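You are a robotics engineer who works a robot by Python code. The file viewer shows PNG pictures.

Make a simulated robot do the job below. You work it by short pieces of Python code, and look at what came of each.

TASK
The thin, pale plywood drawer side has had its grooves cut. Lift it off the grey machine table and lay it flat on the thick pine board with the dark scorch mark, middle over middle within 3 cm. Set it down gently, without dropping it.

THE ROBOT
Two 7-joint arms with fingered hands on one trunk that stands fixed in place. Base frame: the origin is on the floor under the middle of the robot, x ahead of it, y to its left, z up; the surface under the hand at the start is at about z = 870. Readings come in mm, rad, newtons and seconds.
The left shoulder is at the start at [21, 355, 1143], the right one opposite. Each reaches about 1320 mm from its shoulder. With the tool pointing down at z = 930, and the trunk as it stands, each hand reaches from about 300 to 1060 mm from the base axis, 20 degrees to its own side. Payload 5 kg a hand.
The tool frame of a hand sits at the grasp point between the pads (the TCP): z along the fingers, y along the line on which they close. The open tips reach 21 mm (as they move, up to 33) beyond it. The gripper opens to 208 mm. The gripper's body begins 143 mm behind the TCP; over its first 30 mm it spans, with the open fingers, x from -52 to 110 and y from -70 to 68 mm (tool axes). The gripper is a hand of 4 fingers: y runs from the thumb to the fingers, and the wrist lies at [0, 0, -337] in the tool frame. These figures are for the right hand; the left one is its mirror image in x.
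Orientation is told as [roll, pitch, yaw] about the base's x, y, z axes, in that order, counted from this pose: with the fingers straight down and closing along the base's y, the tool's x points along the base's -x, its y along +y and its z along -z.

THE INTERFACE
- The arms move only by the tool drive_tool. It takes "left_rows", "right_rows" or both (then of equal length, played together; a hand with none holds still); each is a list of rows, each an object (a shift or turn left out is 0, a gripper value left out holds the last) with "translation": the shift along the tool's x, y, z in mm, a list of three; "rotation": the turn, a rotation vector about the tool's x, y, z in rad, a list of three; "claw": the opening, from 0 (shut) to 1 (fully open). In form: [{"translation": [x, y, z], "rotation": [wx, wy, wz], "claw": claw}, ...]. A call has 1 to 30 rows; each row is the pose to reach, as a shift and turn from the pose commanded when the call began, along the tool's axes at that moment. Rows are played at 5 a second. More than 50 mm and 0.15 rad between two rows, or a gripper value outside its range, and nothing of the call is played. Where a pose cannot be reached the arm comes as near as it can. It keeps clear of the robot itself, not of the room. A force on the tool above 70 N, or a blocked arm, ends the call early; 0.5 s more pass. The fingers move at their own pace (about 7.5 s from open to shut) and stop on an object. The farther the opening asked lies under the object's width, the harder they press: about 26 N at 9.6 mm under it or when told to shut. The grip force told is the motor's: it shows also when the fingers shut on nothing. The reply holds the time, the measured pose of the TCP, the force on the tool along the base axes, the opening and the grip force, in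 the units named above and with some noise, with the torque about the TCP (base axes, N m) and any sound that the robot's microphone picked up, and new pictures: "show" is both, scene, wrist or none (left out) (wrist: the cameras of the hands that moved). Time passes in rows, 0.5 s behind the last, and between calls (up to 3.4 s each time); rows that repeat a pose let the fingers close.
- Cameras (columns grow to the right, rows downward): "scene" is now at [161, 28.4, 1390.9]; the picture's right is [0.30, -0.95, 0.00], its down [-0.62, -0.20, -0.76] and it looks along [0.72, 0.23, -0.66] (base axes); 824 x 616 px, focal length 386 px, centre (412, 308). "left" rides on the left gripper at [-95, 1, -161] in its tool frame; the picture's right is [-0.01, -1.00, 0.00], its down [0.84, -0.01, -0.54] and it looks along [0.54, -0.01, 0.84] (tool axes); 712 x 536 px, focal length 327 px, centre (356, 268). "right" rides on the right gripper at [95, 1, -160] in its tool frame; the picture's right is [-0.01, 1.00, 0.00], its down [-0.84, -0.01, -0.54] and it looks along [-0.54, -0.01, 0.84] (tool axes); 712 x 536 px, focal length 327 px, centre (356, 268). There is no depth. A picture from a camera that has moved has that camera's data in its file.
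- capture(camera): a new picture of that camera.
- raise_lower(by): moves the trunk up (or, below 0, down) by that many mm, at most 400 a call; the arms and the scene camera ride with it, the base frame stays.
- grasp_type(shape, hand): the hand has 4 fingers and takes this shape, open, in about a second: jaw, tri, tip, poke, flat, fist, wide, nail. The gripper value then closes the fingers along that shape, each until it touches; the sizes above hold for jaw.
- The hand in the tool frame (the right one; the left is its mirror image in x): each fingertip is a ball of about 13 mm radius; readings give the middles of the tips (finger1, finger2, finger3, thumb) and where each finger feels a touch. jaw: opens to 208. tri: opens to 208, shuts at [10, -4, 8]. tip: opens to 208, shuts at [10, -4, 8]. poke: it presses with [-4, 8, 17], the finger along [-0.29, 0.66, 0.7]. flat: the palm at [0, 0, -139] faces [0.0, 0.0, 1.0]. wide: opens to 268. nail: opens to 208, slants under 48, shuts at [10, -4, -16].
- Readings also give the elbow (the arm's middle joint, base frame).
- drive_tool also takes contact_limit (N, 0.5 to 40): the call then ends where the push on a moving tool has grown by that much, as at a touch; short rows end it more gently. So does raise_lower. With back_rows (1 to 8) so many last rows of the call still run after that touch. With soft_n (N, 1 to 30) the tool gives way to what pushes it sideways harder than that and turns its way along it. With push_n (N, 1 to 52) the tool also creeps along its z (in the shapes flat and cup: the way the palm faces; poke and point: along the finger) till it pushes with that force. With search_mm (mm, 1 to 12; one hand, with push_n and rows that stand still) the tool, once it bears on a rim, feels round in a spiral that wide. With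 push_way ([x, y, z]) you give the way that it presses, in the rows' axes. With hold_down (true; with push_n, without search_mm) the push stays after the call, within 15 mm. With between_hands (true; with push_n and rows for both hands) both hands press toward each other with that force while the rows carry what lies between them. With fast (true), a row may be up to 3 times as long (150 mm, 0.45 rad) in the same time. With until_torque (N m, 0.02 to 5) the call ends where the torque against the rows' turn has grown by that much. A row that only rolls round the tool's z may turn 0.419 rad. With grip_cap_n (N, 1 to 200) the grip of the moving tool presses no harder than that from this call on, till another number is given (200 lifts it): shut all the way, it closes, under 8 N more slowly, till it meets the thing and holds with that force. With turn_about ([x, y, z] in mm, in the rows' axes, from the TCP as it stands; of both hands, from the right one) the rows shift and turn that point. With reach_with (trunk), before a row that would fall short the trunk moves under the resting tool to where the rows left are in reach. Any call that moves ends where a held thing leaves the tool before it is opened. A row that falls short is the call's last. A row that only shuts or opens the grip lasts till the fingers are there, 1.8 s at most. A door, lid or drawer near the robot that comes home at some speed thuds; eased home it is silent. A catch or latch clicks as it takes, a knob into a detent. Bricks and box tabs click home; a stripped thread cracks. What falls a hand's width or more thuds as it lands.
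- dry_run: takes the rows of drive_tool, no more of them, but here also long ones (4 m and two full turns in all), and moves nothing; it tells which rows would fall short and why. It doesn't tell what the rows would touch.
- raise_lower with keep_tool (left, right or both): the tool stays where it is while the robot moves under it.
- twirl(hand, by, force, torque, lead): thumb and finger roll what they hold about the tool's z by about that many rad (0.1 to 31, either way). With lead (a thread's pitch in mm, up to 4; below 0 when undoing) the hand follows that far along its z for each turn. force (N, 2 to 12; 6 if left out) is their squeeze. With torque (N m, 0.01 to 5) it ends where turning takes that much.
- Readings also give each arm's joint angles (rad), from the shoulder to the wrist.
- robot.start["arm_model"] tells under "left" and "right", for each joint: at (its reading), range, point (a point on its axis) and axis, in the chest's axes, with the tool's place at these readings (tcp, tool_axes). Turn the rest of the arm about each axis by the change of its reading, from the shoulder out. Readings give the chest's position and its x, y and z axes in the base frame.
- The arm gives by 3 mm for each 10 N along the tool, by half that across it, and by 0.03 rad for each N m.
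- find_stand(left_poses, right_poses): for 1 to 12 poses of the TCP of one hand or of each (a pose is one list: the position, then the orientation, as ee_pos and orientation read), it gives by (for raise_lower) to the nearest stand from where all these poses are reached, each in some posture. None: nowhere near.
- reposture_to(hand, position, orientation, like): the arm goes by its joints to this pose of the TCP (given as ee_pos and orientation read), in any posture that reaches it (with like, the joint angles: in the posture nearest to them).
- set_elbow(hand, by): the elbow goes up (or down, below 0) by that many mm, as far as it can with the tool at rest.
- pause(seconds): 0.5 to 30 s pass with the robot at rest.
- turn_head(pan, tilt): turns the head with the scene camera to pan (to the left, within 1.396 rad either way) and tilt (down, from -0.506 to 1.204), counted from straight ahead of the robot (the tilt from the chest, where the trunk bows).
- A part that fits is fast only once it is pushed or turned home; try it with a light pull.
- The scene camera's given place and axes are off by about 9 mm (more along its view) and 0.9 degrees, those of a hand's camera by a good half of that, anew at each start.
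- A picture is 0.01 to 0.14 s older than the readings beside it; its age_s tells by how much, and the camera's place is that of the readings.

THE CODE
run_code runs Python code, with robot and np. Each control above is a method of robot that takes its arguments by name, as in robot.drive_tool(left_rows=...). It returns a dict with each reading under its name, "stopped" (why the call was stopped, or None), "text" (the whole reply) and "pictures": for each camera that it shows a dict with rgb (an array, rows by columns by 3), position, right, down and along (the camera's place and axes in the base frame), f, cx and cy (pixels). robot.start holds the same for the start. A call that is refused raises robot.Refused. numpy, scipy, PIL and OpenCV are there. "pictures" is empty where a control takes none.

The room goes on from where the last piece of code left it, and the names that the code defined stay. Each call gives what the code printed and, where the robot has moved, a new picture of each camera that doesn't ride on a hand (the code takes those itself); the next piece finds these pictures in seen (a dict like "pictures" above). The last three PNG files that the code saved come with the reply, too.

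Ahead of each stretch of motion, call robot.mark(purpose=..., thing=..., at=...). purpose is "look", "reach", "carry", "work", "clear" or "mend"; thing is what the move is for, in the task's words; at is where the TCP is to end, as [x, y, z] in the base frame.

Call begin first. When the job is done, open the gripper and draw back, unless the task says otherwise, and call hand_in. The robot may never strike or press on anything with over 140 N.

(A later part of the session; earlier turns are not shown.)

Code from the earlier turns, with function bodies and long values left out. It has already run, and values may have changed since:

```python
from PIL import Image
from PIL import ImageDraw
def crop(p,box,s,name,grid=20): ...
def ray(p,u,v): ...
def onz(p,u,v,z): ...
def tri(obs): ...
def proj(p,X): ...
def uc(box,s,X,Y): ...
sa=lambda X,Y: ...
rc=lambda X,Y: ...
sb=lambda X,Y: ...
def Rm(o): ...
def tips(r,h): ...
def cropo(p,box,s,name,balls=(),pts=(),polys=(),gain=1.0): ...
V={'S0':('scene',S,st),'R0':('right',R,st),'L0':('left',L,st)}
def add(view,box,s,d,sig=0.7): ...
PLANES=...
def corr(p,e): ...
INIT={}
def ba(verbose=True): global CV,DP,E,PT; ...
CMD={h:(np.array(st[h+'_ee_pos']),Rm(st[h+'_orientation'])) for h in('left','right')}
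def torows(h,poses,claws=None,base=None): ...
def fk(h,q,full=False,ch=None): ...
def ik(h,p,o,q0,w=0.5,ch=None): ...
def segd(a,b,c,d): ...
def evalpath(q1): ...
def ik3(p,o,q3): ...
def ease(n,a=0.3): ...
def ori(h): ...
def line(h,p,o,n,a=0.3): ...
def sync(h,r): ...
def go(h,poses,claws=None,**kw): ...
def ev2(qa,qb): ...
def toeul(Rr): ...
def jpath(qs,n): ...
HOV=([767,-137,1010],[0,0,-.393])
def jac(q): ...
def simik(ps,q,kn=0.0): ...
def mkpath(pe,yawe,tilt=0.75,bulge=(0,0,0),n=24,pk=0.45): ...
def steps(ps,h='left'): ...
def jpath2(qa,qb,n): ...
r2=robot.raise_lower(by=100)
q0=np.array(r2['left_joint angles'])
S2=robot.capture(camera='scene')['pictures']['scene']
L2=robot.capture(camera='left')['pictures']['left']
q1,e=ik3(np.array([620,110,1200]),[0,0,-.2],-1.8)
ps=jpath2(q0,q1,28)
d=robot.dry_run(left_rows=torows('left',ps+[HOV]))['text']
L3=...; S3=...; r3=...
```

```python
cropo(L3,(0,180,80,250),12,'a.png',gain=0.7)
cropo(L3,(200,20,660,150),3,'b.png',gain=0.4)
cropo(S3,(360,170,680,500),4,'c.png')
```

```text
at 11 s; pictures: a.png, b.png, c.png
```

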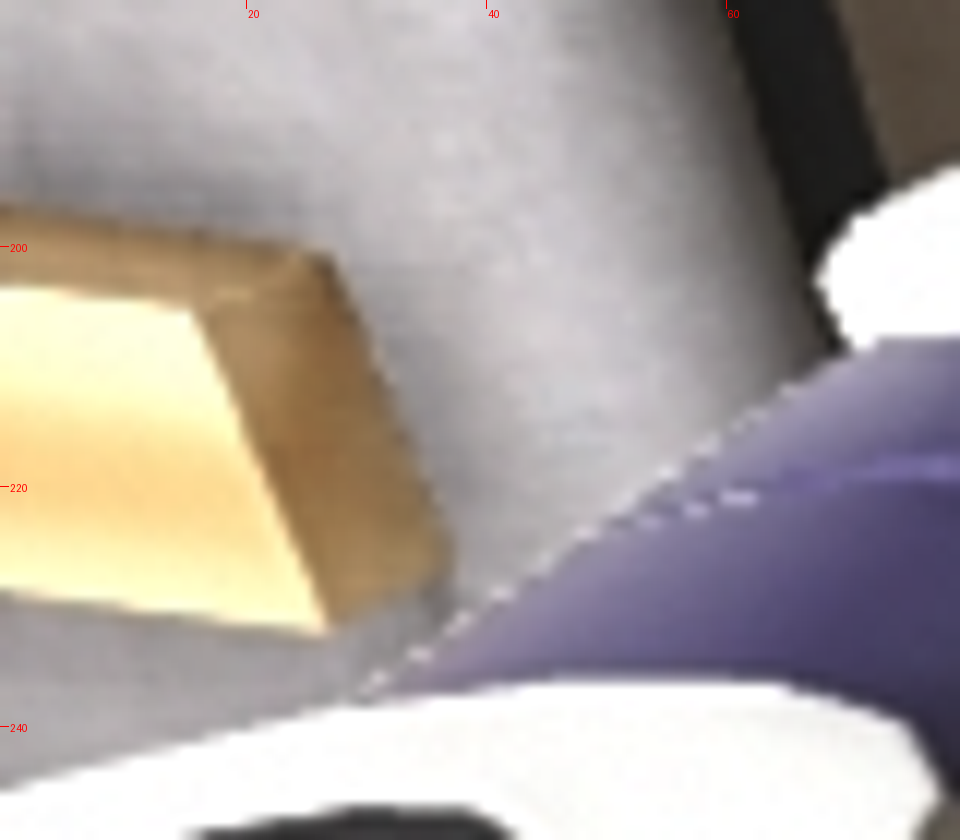

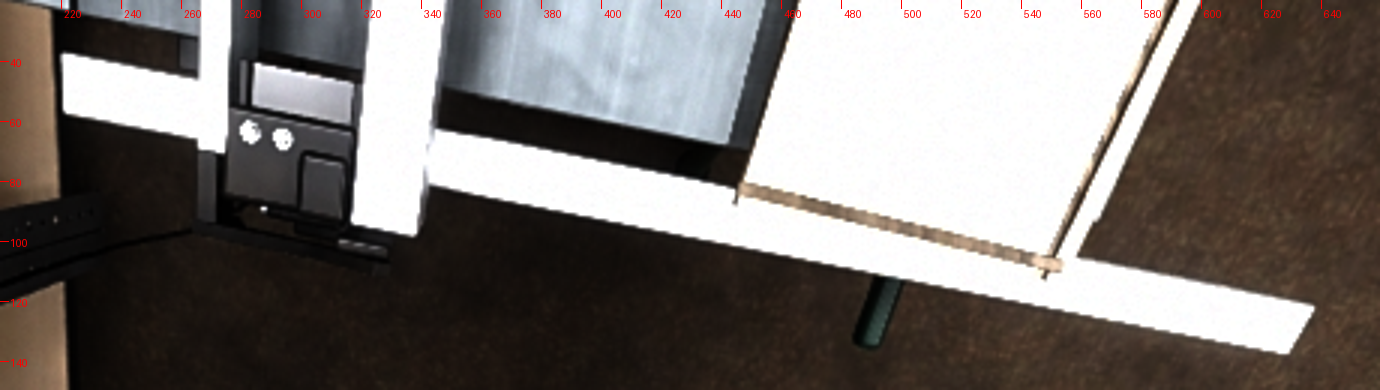

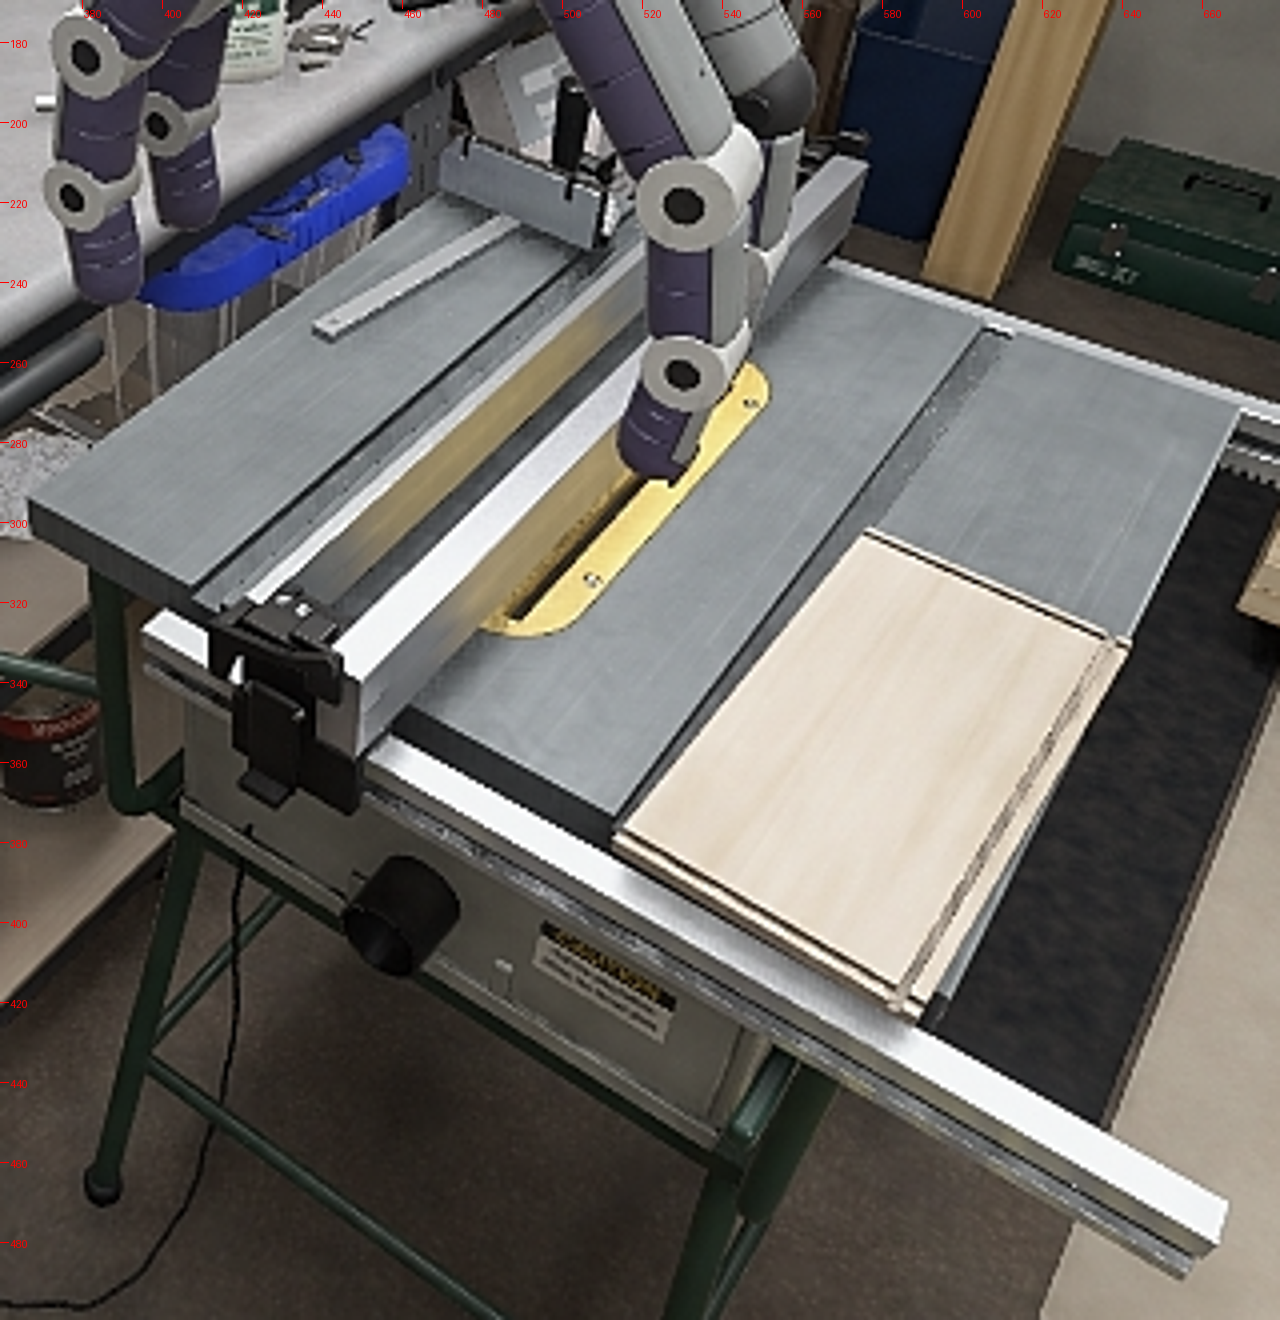

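```python
V['S3']=('scene',S3,r3);V['L3']=('left',L3,r3)
add('S3',(110,170),6,{'A1':(817,621),'A2':(1004,481),'A3':(379,461),'A4':(587,341),'A1b':(827,657),'A2b':(1015,516),'B1':(281,621),'B2':(377,570),'B3':(745,826),'B4':(644,889),'B3b':(762,860),'B4b':(663,925),'cloth':(858,381),'bristle':(1132,367),'btip':(945,326)})
add('S0',(110,170),7,{'A1':(855,474),'A2':(1098,319),'A1b':(866,522),'A2b':(1112,366),'B1':(178,477),'B2':(305,419),'B3':(752,705),'B4':(619,772),'B3b':(776,753),'B4b':(645,825),'cloth':(925,214),'bristle':(1265,202),'btip':(1025,133)})
add('L3',(0,180),12,{'B3':(192,308),'B4':(330,636),'B3b':(329,252),'B4b':(459,573)})
add('L3',(200,20),3,{'fs1':(249,131),'fs2':(283,138),'fenceN':(416,236),'tslot':(728,143),'rail1':(1314,307),'rail2':(1288,353),'rail3':(63,54),'rail4':(64,112)})
add('S3',(360,170),4,{'fs1':(286,599),'fs2':(304,609),'fenceN':(356,679),'tslot':(613,816),'rail1':(1229,1206),'rail2':(1218,1245),'rail3':(166,611),'rail4':(143,629),'tscr1':(592,580),'tscr2':(751,403),'pNL':(614,837),'pFL':(869,528),'pFR':(1133,641),'tR':(948,996),'tFR':(1241,411),'foot2':(103,1186),'bar':(329,324)})
PLANES.update(A=['A1','A2','A3','A4'],B=['B1','B2','B3','B4'],bench=['A1b','A2b','B3b','B4b','bristle'],rail=['rail1','rail2','rail3','rail4'])
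INIT.update(A3=938,A4=938)
np.set_printoptions(precision=1)
ba()
Ac=np.mean([PT[k] for k in PLANES['A']],0);d=PT['A3']+PT['A4']-PT['A1']-PT['A2'];Ayaw=np.arctan2(d[1],d[0])
print('A',Ac,Ayaw,np.linalg.norm(d)/2,np.linalg.norm(PT['A2']+PT['A4']-PT['A1']-PT['A3'])/2)
pc=np.mean([PT[k] for k in PLANES['ply']],0); d=PT['pFL']+PT['pFR']-PT['pNL']-PT['pNR'];pyaw=np.arctan2(d[1],d[0]);print(pc,pyaw,np.linalg.norm(d)/2,np.linalg.norm(PT['pFL']-PT['pFR']+PT['pNL']-PT['pNR'])/2)
lp=[([*pc[:2],980],[0,0,pyaw]),([*pc[:2],895],[0,0,pyaw]),([*pc[:2],1030],[0,0,pyaw]),([790,300,1050],[0,0,.4]),([*Ac[:2],1030],[0,0,Ayaw]),([*Ac[:2],950],[0,0,Ayaw])]
print(robot.dry_run(left_rows=torows('left',lp))['text'])
```

```text
cost 32.531750144517915 339
[[-0.7 -3.7 -1.7]
 [ 0.2 -1.   1.7]
 [ 7.9 -1.4  2.6]] [[-1.3 -0.5  0.2]
 [-0.3 -0.3 -0.1]
 [-0.2  0.2  0. ]] [ 14.5 112.3 -25.9  16.   94.3 -77.5]
A1 [741.2 639.6 938.2] [11.1 11.6  9.8] [('S3', [-0.1, -0.0]), ('S0', [0.1, 0.0])]
A1b [739.8 640.4 921. ] [2.6 2.7 2.9] [('S3', [-0.3, -0.0]), ('S0', [0.3, 0.1])]
A2 [850.4 622.9 938.2] [13.2 11.3  9.8] [('S3', [0.0, 0.0]), ('S0', [-0.0, -0.0])]
A2b [849.3 621.6 921. ] [3.1 2.7 2.9] [('S3', [-0.0, 0.1]), ('S0', [0.0, -0.1])]
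A3 [783.1 894.4 938.2] [11.1 15.1  9.8] [('S3', [0.0, 0.0])]
A4 [895.  876.2 938.2] [13.1 14.9  9.8] [('S3', [-0.0, -0.0])]
B1 [676.6 845.6 938.3] [2.5 3.4 2.9] [('S3', [-0.2, 0.1]), ('S0', [0.2, -0.1])]
B2 [716.6 834.4 938.3] [2.7 3.4 2.9] [('S3', [-0.1, 0.1]), ('S0', [0.1, -0.1])]
B3 [629.9 590.1 938.2] [1.3 1.8 2.8] [('S3', [0.1, -0.3]), ('S0', [0.2, -0.2]), ('L3', [-0.0, 0.4])]
B3b [629.9 589.1 920.9] [1.4 1.8 2.8] [('S3', [0.1, -0.0]), ('S0', [0.2, -0.1]), ('L3', [-0.1, 0.3])]
B4 [590.9 603.5 938.4] [1.3 1.8 2.8] [('S3', [-0.3, -0.2]), ('S0', [-0.1, 0.5]), ('L3', [0.1, -0.4])]
B4b [590.5 602.3 921.1] [1.3 1.9 2.8] [('S3', [-0.2, -0.1]), ('S0', [-0.0, 0.2]), ('L3', [0.1, -0.3])]
bar [1067.3  237.8  874. ] [6.5 2.7 5.2] [('S0', [0.3, 0.2]), ('R0', [0.0, -0.0]), ('S3', [-0.3, -0.3])]
bit [1374.2  331.8  918.8] [15.   5.9  6.8] [('S0', [0.0, 0.4]), ('R0', [0.0, 0.2])]
bristle [973.8 636.1 921. ] [3.8 2.9 2.9] [('S3', [0.0, 0.1]), ('S0', [-0.0, -0.1])]
btip [907.9 680.4 972.1] [20.1 17.6 12.8] [('S3', [-0.1, 0.0]), ('S0', [0.1, -0.0])]
cloth [920.6 749.3 924.6] [21.9 20.7 15. ] [('S3', [0.2, -0.1]), ('S0', [-0.2, 0.1])]
cord [687.8 334.8   2.1] [3.  2.6 7. ] [('S0', [-0.5, 0.3]), ('L0', [0.5, -0.1]), ('R0', [0.0, 0.0])]
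drill [1478.9  596.   912.9] [14.1  8.4  5.9] [('S0', [-0.0, 0.5]), ('R0', [-0.0, 0.3])]
fenceF [1313.3 -113.1  929.5] [50.8  6.1 22.4] [('S0', [0.4, 0.2]), ('R0', [0.3, 0.2])]
fenceN [676.8 121.8 938.2] [0.8 0.8 2.7] [('S0', [0.1, -0.2]), ('R0', [0.0, -0.4]), ('L3', [-1.0, 0.0]), ('S3', [1.4, 0.0])]
foot1 [ 608.2 -148.3    9.4] [2.2 2.1 4.9] [('S0', [-0.3, -0.1]), ('L0', [0.6, 0.3]), ('R0', [0.1, 0.0]), ('R1', [0.1, -0.1])]
foot2 [798.5 358.    9.4] [3.  2.6 4.9] [('S0', [0.1, -0.0]), ('R0', [0.1, -0.2]), ('S3', [-0.0, -0.1])]
foot3 [1163.4 -357.7    9.4] [3.9 2.5 4.9] [('R1', [-0.2, -0.1]), ('S1', [-0.2, 0.1])]
fs1 [721.8 173.8 936.4] [0.8 0.7 2.7] [('S0', [0.1, -0.1]), ('R0', [0.1, -0.1]), ('L3', [0.1, -0.1]), ('S3', [-0.3, 0.0])]
fs2 [717.3 162.4 936.9] [0.8 0.7 2.7] [('S0', [0.5, -0.0]), ('R0', [0.0, -0.2]), ('L3', [-0.2, -0.0]), ('S3', [-0.1, -0.1])]
join [ 657.7 -135.5  218.7] [3.5 3.4 8.4] [('S0', [-0.4, 0.4]), ('L0', [0.4, -0.1])]
mk1 [1232.7  528.1  924.1] [6.3 4.5 3.8] [('S0', [-0.1, -0.2]), ('R0', [-0.1, -0.1])]
mk2 [1262.8  442.7  924.1] [6.6 3.9 3.8] [('S0', [0.2, 0.0]), ('R0', [0.2, 0.1])]
mk3 [1276.2  403.1  924.2] [6.8 3.6 3.8] [('S0', [-0.2, 0.2]), ('R0', [-0.1, 0.1])]
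pFL [ 933.3 -125.8  889.2] [1.4 0.9 2.5] [('S0', [-0.0, -0.6]), ('R0', [-0.6, -0.0]), ('R1', [0.7, -0.6]), ('S3', [-0.4, -0.8])]
pFR [ 876.  -263.8  889.3] [1.4 1.  2.5] [('S0', [0.0, 0.5]), ('R1', [-0.1, 0.2]), ('S3', [0.0, -0.2])]
pNL [656.9 -11.  889.3] [0.9 0.7 2.5] [('S0', [0.1, 0.3]), ('R0', [-0.2, 0.4]), ('R1', [0.5, 0.0]), ('S3', [-0.0, 0.1])]
pNR [ 600.3 -148.8  889.5] [0.8 0.8 2.5] [('S0', [-1.1, 0.7]), ('R0', [-0.3, -0.2]), ('R1', [-0.7, 0.3])]
pipe [735.3 107.6 636.6] [2.2 2.2 4.4] [('S0', [-0.3, 0.4]), ('L0', [0.2, -0.1])]
rail1 [ 564.3 -277.   864.7] [1.1 1.2 2.7] [('L3', [-0.3, 0.1]), ('S3', [0.4, -0.3])]
rail2 [ 545.1 -270.3  864.8] [1.1 1.2 2.7] [('L3', [-0.3, -0.0]), ('S3', [0.4, -0.1])]
rail3 [763.9 256.  864.7] [1.2 1.1 2.7] [('L3', [0.1, 0.0]), ('S3', [-0.1, -0.2])]
rail4 [744.9 263.8 864.8] [1.2 1.1 2.7] [('L3', [0.1, -0.1]), ('S3', [-0.3, 0.2])]
sh1 [ 948.  -510.3    6.8] [4.2 2.8 9.1] [('R1', [0.1, -0.3]), ('S1', [-0.1, -0.2])]
sh2 [ 924.4 -808.4   10.4] [2.7 3.4 6.6] [('R1', [0.2, -0.2]), ('S1', [0.1, -0.1]), ('R0', [-0.0, 0.2])]
sh3 [1014.3 -876.1   32. ] [3.1 3.8 6.8] [('R1', [0.4, -0.1]), ('S1', [0.0, 0.3]), ('R0', [-0.3, 0.6])]
sh4 [ 1541.5 -1078.9    26.7] [10.2  7.2 12.1] [('R1', [0.1, -0.2]), ('S1', [-0.0, -0.2])]
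tFR [1135.4 -359.   878.5] [3.2 1.8 2.5] [('S1', [0.2, -0.4]), ('S3', [-0.2, 0.3])]
tR [ 621.1 -165.1  878.6] [0.8 0.8 2.5] [('S0', [0.2, -0.1]), ('R0', [0.4, -0.3]), ('R1', [-0.9, 0.4]), ('S3', [0.0, 0.3])]
tscr1 [848.7  22.8 878.6] [1.2 0.9 2.5] [('S0', [0.0, 0.0]), ('R0', [0.3, -0.1]), ('R1', [-0.4, -0.1]), ('S3', [0.1, -0.1])]
tscr2 [1051.4  -54.7  878.5] [1.7 1.  2.5] [('S0', [0.1, 0.1]), ('R0', [0.2, 0.1]), ('R1', [-0.1, 0.0]), ('S3', [0.1, 0.1])]
tslot [680.9 -10.2 878.4] [0.8 0.7 2.5] [('S0', [0.0, 0.0]), ('R0', [-0.5, 0.1]), ('L3', [-0.5, 0.6]), ('S3', [0.4, -0.6])]
[ 0.1 -0.4  0.1  0.4 -1.6 -0.1  0.3 -0.   0.2 -0.1 -0.  -0.1 -1.   0.4  0.1 -0.1  1.6  0.4 -1.  -0.4  0.1  0.6  0.  -0.2  0.6 -0.2  0.3 -0.1 -0.   0.3 -0.2
 -0.6  0.3  0.3  1.4 -0.6]
A [817.4 758.2 938.2] 1.402161158721833 257.72247787291604 111.88160553792738
[ 766.6 -137.3  889.3] -0.3945769477762493 298.98941425108126 149.21096594282395
every row is in reach
left fingertips at the last pose, as now bent (base frame): [[723.0, 803.0, 943.0], [713.0, 746.0, 942.0], [914.0, 712.0, 942.0], [924.0, 769.0, 943.0]]
at 11 s; pictures: scene
```

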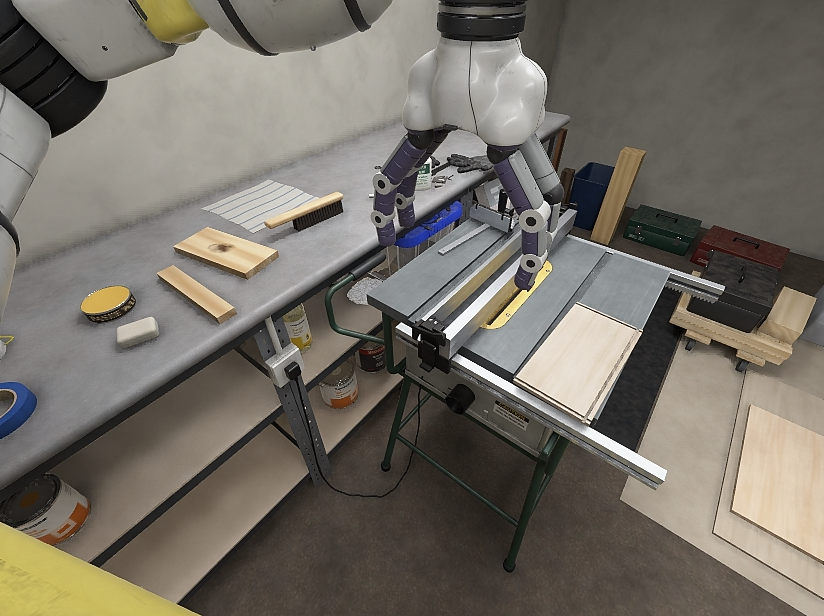

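```python
c=CV['S3'];s3=lambda X,Y:uc((110,170),6,X,Y)
uA=np.array([np.cos(Ayaw),np.sin(Ayaw),0]);wA=np.array([uA[1],-uA[0],0])
inA=lambda X:np.array([(X-Ac)@uA,(X-Ac)@wA,X[2]])
b1=onz(c,*s3(1132,367),921);b2=onz(c,*s3(1400,248),921);b0=onz(c,*s3(1103,346),921)
print(b0,b1,b2,inA(b0),inA(b1),inA(b2))
ax=(b2-b1)/np.linalg.norm(b2-b1);nn=np.array([-ax[1],ax[0],0]);hw=(b0-b1)@nn/2;print(hw)
for px,off in [((940,326),hw),((926,315),2*hw),((960,352),0),((945,340),hw)]:
    o,d=ray(c,*s3(*px));t=((b1+nn*off-o)@nn)/(d@nn);X=o+t*d;print(px,X,inA(X))
for k in PLANES['B']:print(k,inA(PT[k]))
uP=np.array([np.cos(pyaw),np.sin(pyaw),0]);vP=np.array([-uP[1],uP[0],0])
import cv2
def ortho(p,cen,u,v,z,hu,hv,s=4):
    U,W=np.meshgrid(np.arange(-hu,hu,1/s),np.arange(hv,-hv,-1/s))
    X=np.array([cen[0],cen[1],z])+U[...,None]*u+W[...,None]*v-p['position'];Z=X@p['along']
    return cv2.remap(p['rgb'],(p['cx']+p['f']*(X@p['right'])/Z).astype('f'),(p['cy']+p['f']*(X@p['down'])/Z).astype('f'),cv2.INTER_CUBIC)
im=ortho(CV['S3'],pc,uP,vP,878.5,240,130,3);Image.fromarray(im).save('a.png')
```

```text
[987.2 659.9 921. ] [974.3 636.5 921. ] [1117.5  564.8  921. ] [-68.5 183.9 921. ] [-93.7 175.1 921. ] [-140.4  328.2  921. ]
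13.333257871448346
(940, 326) [909.4 684.  970.8] [-57.8 103.1 970.8]
(926, 315) [915.9 695.6 970.7] [-45.2 107.6 970.7]
(960, 352) [903.4 672.  963.1] [-70.5  99.2 963.1]
(945, 340) [909.7 683.8 963.5] [-57.9 103.5 963.5]
B1 [  62.5 -153.5  938.3]
B2 [  58.2 -112.2  938.3]
B3 [-197.2 -156.6  938.2]
B4 [-190.6 -197.4  938.4]
at 11 s; pictures: a.png
```

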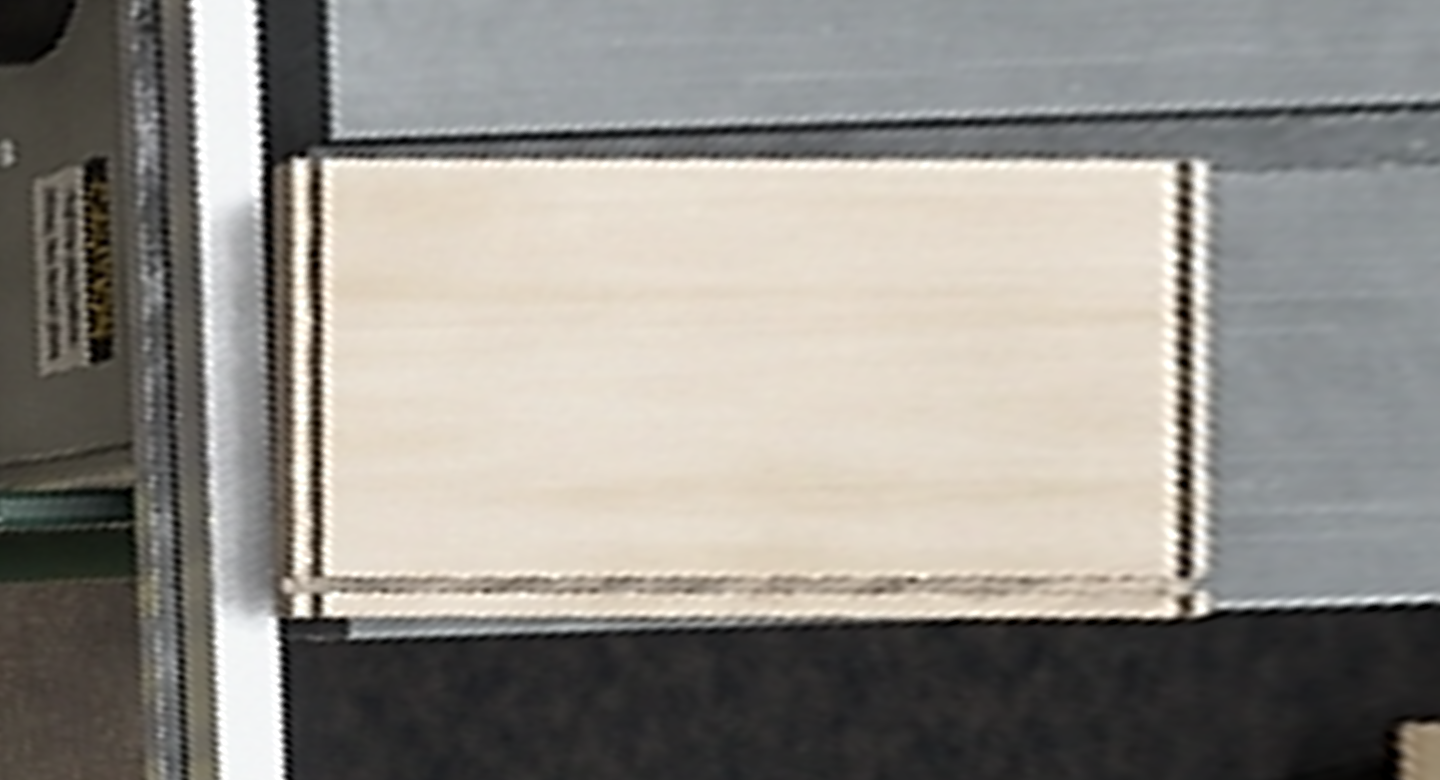

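```python
def bez(h,c1,c2,pe,oe,n,a=0.3,ofrac=0.8):
    p0=CMD[h][0];o0=ori(h);out=[];c1,c2,pe=map(lambda x:np.array(x,float),(c1,c2,pe))
    t=np.linspace(0,1,500)[:,None];B=(1-t)**3*p0+3*t*(1-t)**2*c1+3*t*t*(1-t)*c2+t**3*pe
    sl=np.r_[0,np.cumsum(np.linalg.norm(np.diff(B,axis=0),axis=1))];sl/=sl[-1]
    for s in ease(n,a):
        w=min(1,s/ofrac);w=w*w*(3-2*w)
        out.append((np.array([np.interp(s,sl,B[:,i]) for i in range(3)]),o0+(np.array(oe)-o0)*w))
    return out
G=pc+15*uP-5*vP;og=[0,0,pyaw]
ps=bez('left',[690,0,1150],[G[0],G[1],1070],[G[0],G[1],921],og,14)
print(G,steps(ps))
robot.mark(purpose='reach',thing='plywood drawer side',at=[float(G[0]),float(G[1]),899])
r4=go('left',ps);print(r4['text'])
L4=robot.capture(camera='left')['pictures']['left'];R4=robot.capture(camera='right')['pictures']['right']
poly=[PT[k] for k in('pNL','pNR','pFR','pFL')]
cropo(corr(L4,E[1]),(0,0,712,536),2,'a.png',balls=tips(r4,'left'),polys=[poly])
cropo(corr(R4,E[2]),(280,240,520,440),6,'b.png',balls=tips(r4,'left'),polys=[poly],gain=1.3)
```

```text
[ 778.5 -147.7  889.3] (np.float64(44.7), 0.036)
clock: 14.1
left_ee_pos: [776.8, -149.9, 924.2]
left_orientation: [0.003, -0.001, -0.391]
left_contact_force: [0.1, -0.2, 0.3]
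left_ft_torque: [0.05, -0.08, -0.02]
left_finger_gap: 178.1
left_gripper_force: 0.0
left_shape: jaw
left_fingertips: [[-28.7, 102.3, 8.1], [29.0, 102.7, 9.8], [29.1, -102.1, 8.9], [-29.1, -101.2, 7.8]]
left_joint angles: [1.639, -0.147, -1.663, 0.923, -1.456, 1.532, -0.897]
left_elbow: [516.2, 242.9, 1273.4]
right_ee_pos: [598.8, -440.3, 1220.5]
right_orientation: [-0.002, 0.0, 0.85]
right_contact_force: [0.1, 0.8, -0.4]
right_ft_torque: [0.01, 0.01, 0.0]
right_finger_gap: 207.9
right_gripper_force: 0.1
right_shape: jaw
right_fingertips: [[28.7, 115.0, 9.2], [-28.8, 116.1, 8.8], [-28.8, -116.0, 8.7], [28.9, -117.0, 7.4]]
right_joint angles: [1.876, 0.974, -1.319, 1.813, 1.881, -2.011, -1.491]
right_elbow: [320.1, -755.6, 1346.0]
left joints allow a turn about the tool's z of: [2.094, -3.84]
trunk travel left (down, up): [-621.0, 0.0]
chest position: [-0.6, -0.1, 1243.2]
chest axes: [[1.0, 0.0, 0.0009], [0.0, 1.0, 0.0], [-0.0009, 0.0, 1.0]]
head pan, tilt: [0.307, 0.716]
at 14 s; pictures: scene, a.png, b.png
```

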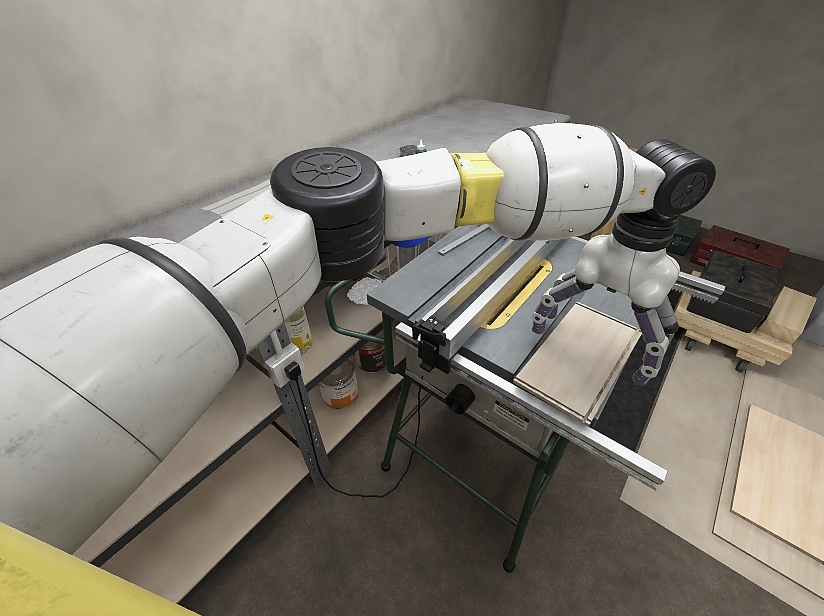

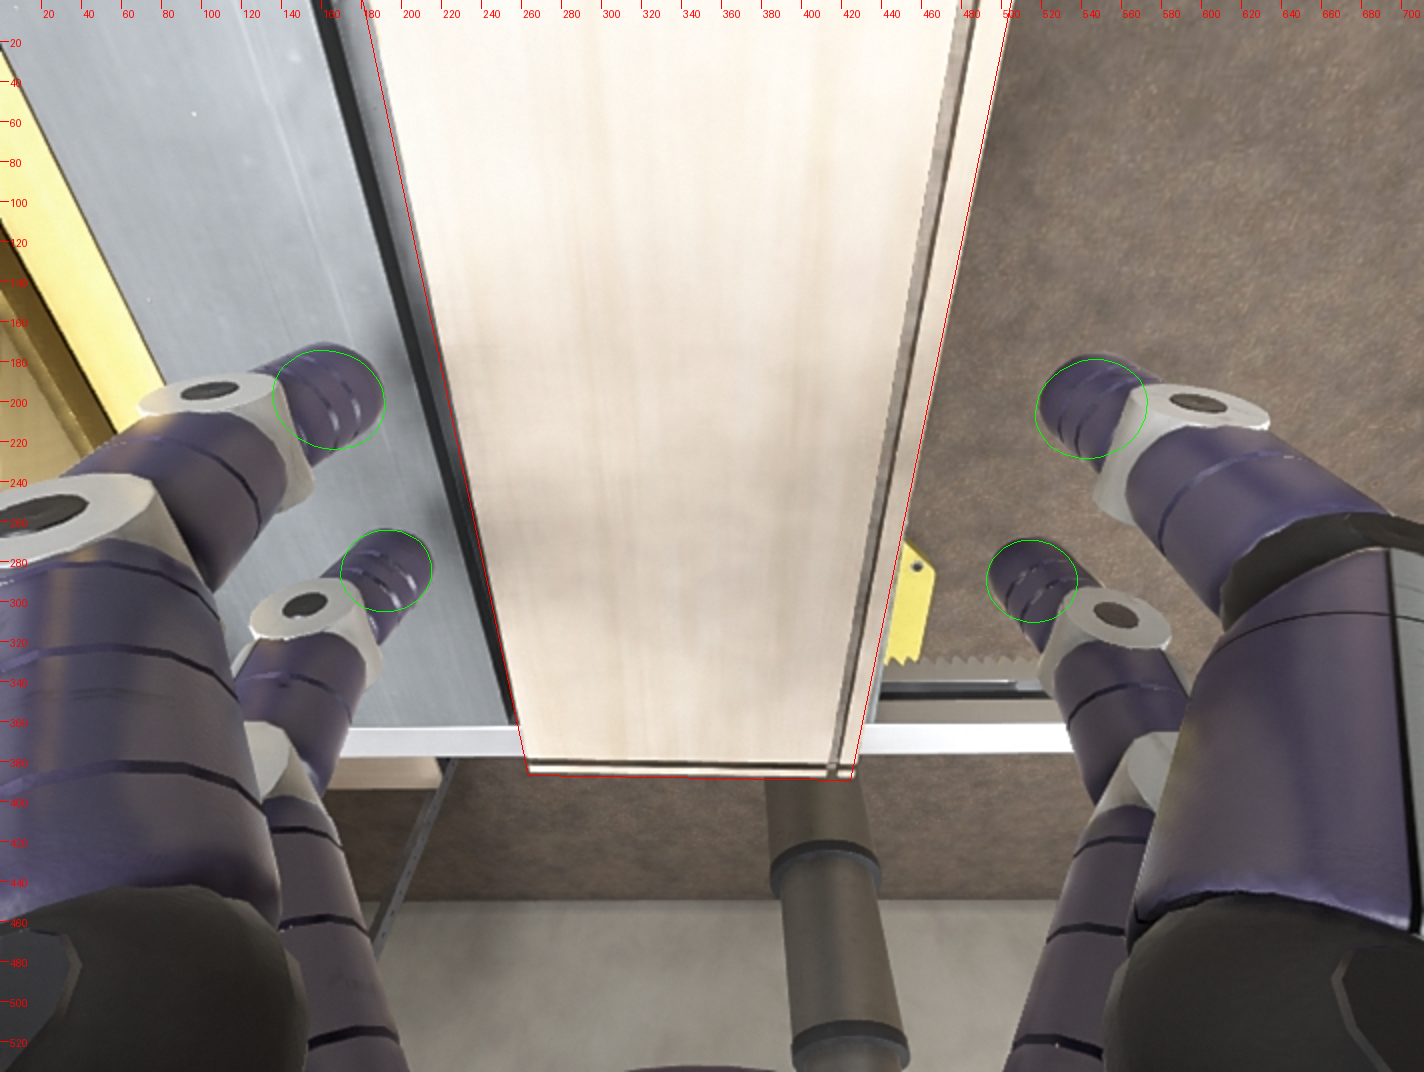

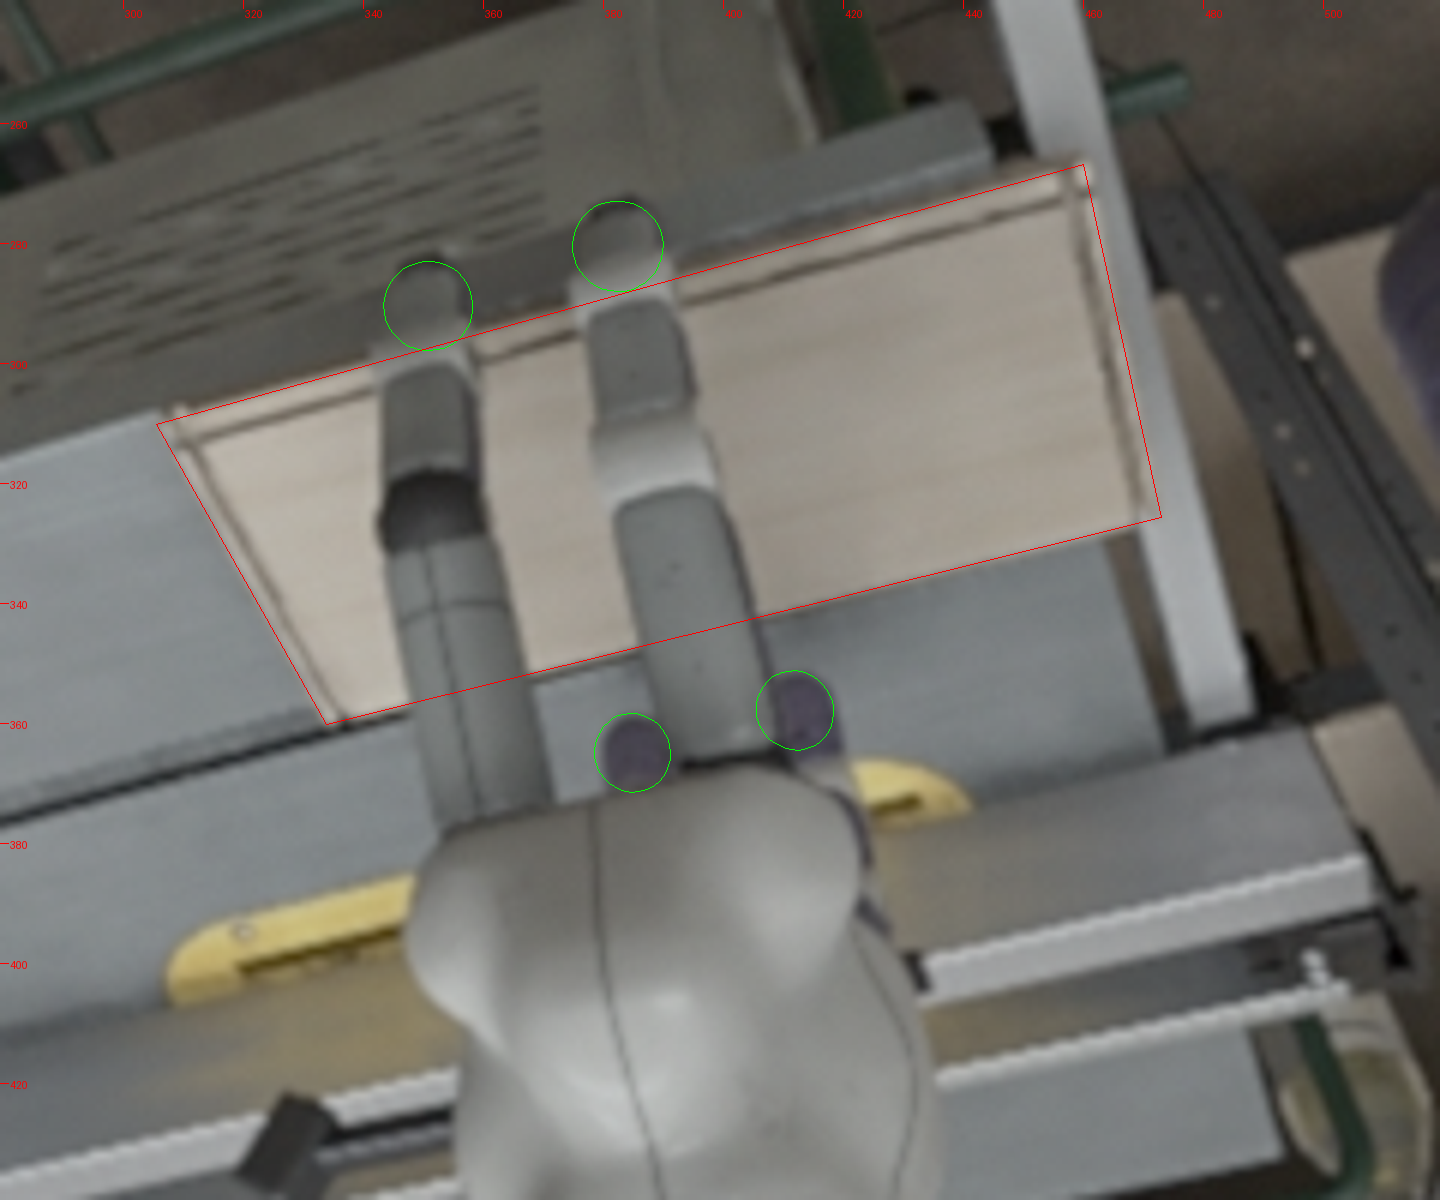

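```python
def brief(r):
    print('\n'.join(l for l in r['text'].split('\n') if not l.startswith(('right_','chest','head','trunk'))))
sync('left',r4)
p0=CMD['left'][0]
ps=[(np.r_[p0[:2]+(G[:2]-p0[:2])*min(1,(i+1)/3),z],og) for i,z in enumerate([920,915,910,906,903.5,901.5,900,898.5,897,895.5,894,892.5,891])]
r5=go('left',ps,[0.84]+[0.825]*(len(ps)-1),contact_limit=3);brief(r5);print(r5['stopped'],tips(r5,'left'))
L5=robot.capture(camera='left')['pictures']['left']
cropo(corr(L5,E[1]),(0,0,712,536),2,'a.png',balls=tips(r5,'left'),polys=[poly])
```

```text
clock: 16.2
left_ee_pos: [779.3, -145.9, 901.6]
left_orientation: [0.003, 0.001, -0.401]
left_contact_force: [0.4, 0.6, 0.6]
left_ft_torque: [0.09, -0.03, -0.01]
left_finger_gap: 170.0
left_gripper_force: 0.1
left_shape: jaw
left_fingertips: [[-29.1, 98.5, 7.9], [28.8, 100.0, 7.8], [29.0, -98.6, 7.9], [-29.0, -97.4, 7.6]]
left_touch: [-, [30.1, 106.0, 21.9], -, -]
left_joint angles: [1.618, -0.145, -1.676, 0.923, -1.47, 1.511, -0.909]
left_elbow: [518.1, 244.0, 1261.8]
left joints allow a turn about the tool's z of: [2.094, -3.84]
stopped in row 8 (left hand): the force on the tool changed by as much as was asked; the commanded pose now lies on the row's line, as far along as the tool got
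stopped in row 8 (left hand): the force on the tool changed by as much as was asked; the commanded pose now lies on the row's line, as far along as the tool got [[ 844.5  -66.5  894. ]
 [ 791.8  -42.6  894.1]
 [ 714.1 -225.3  893.4]
 [ 768.  -246.9  893.7]]
at 16 s; pictures: scene, a.png
```

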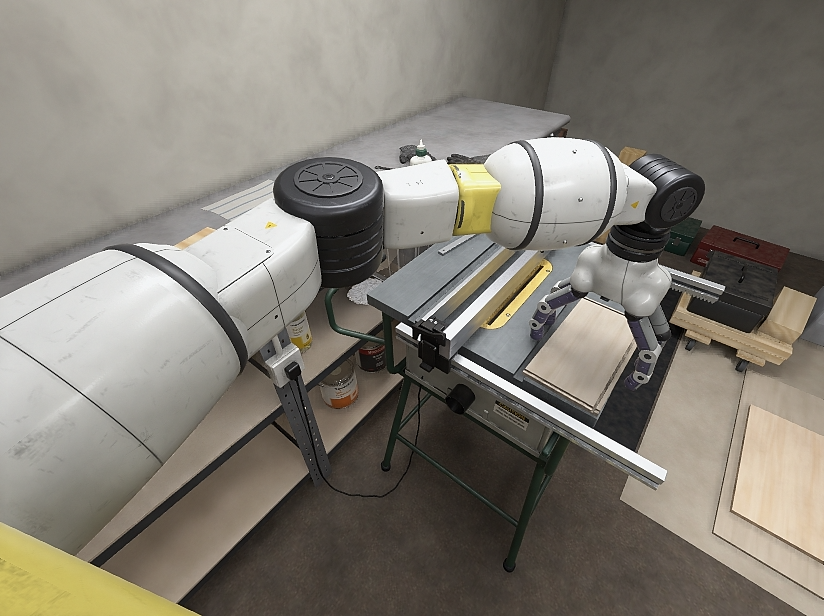

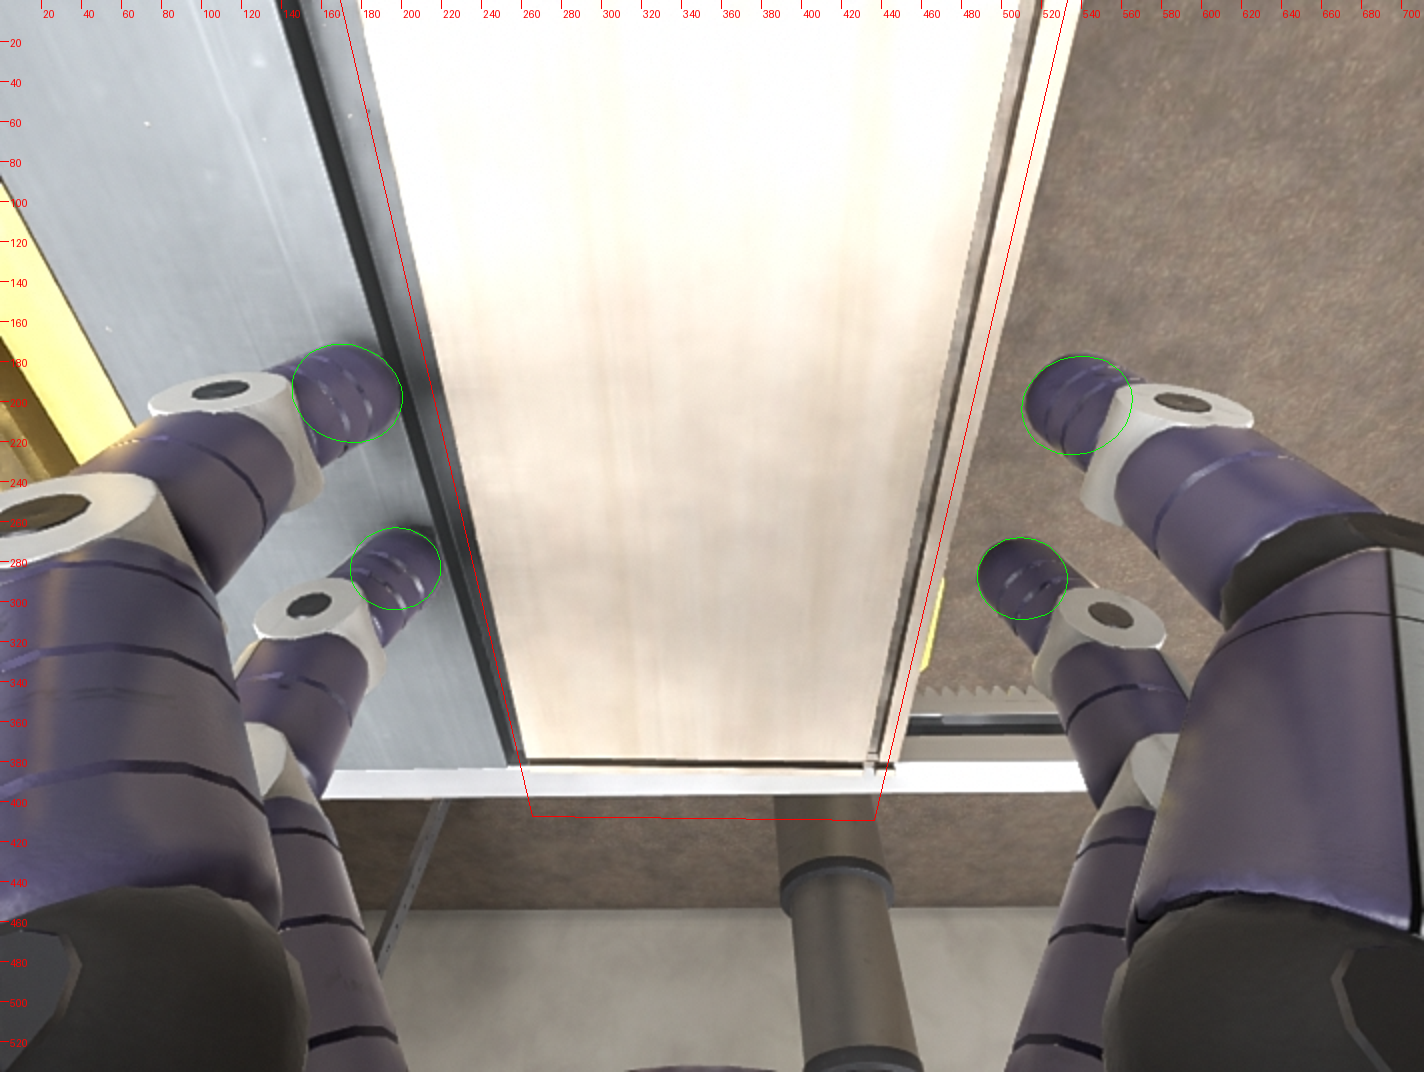

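```python
S5=robot.capture(camera='scene')['pictures']['scene'];R5=robot.capture(camera='right')['pictures']['right'];L5=robot.capture(camera='left')['pictures']['left']
def orth_save(p,cen,u,v,z,name,hu=240,hv=130,s=3,rect=(149.5,74.6)):
    im=Image.fromarray(ortho(p,cen,u,v,z,hu,hv,s));d=ImageDraw.Draw(im)
    d.rectangle([(hu-rect[0])*s,(hv-rect[1])*s,(hu+rect[0])*s,(hv+rect[1])*s],outline=(255,0,0));im.save(name)
orth_save(corr(S5,E[0]),pc,uP,vP,889.5,'a.png');orth_save(corr(R5,E[2]),pc,uP,vP,889.5,'b.png');orth_save(corr(L5,E[1]),pc,uP,vP,889.5,'c.png')
```

```text
at 16 s; pictures: a.png, b.png, c.png
```

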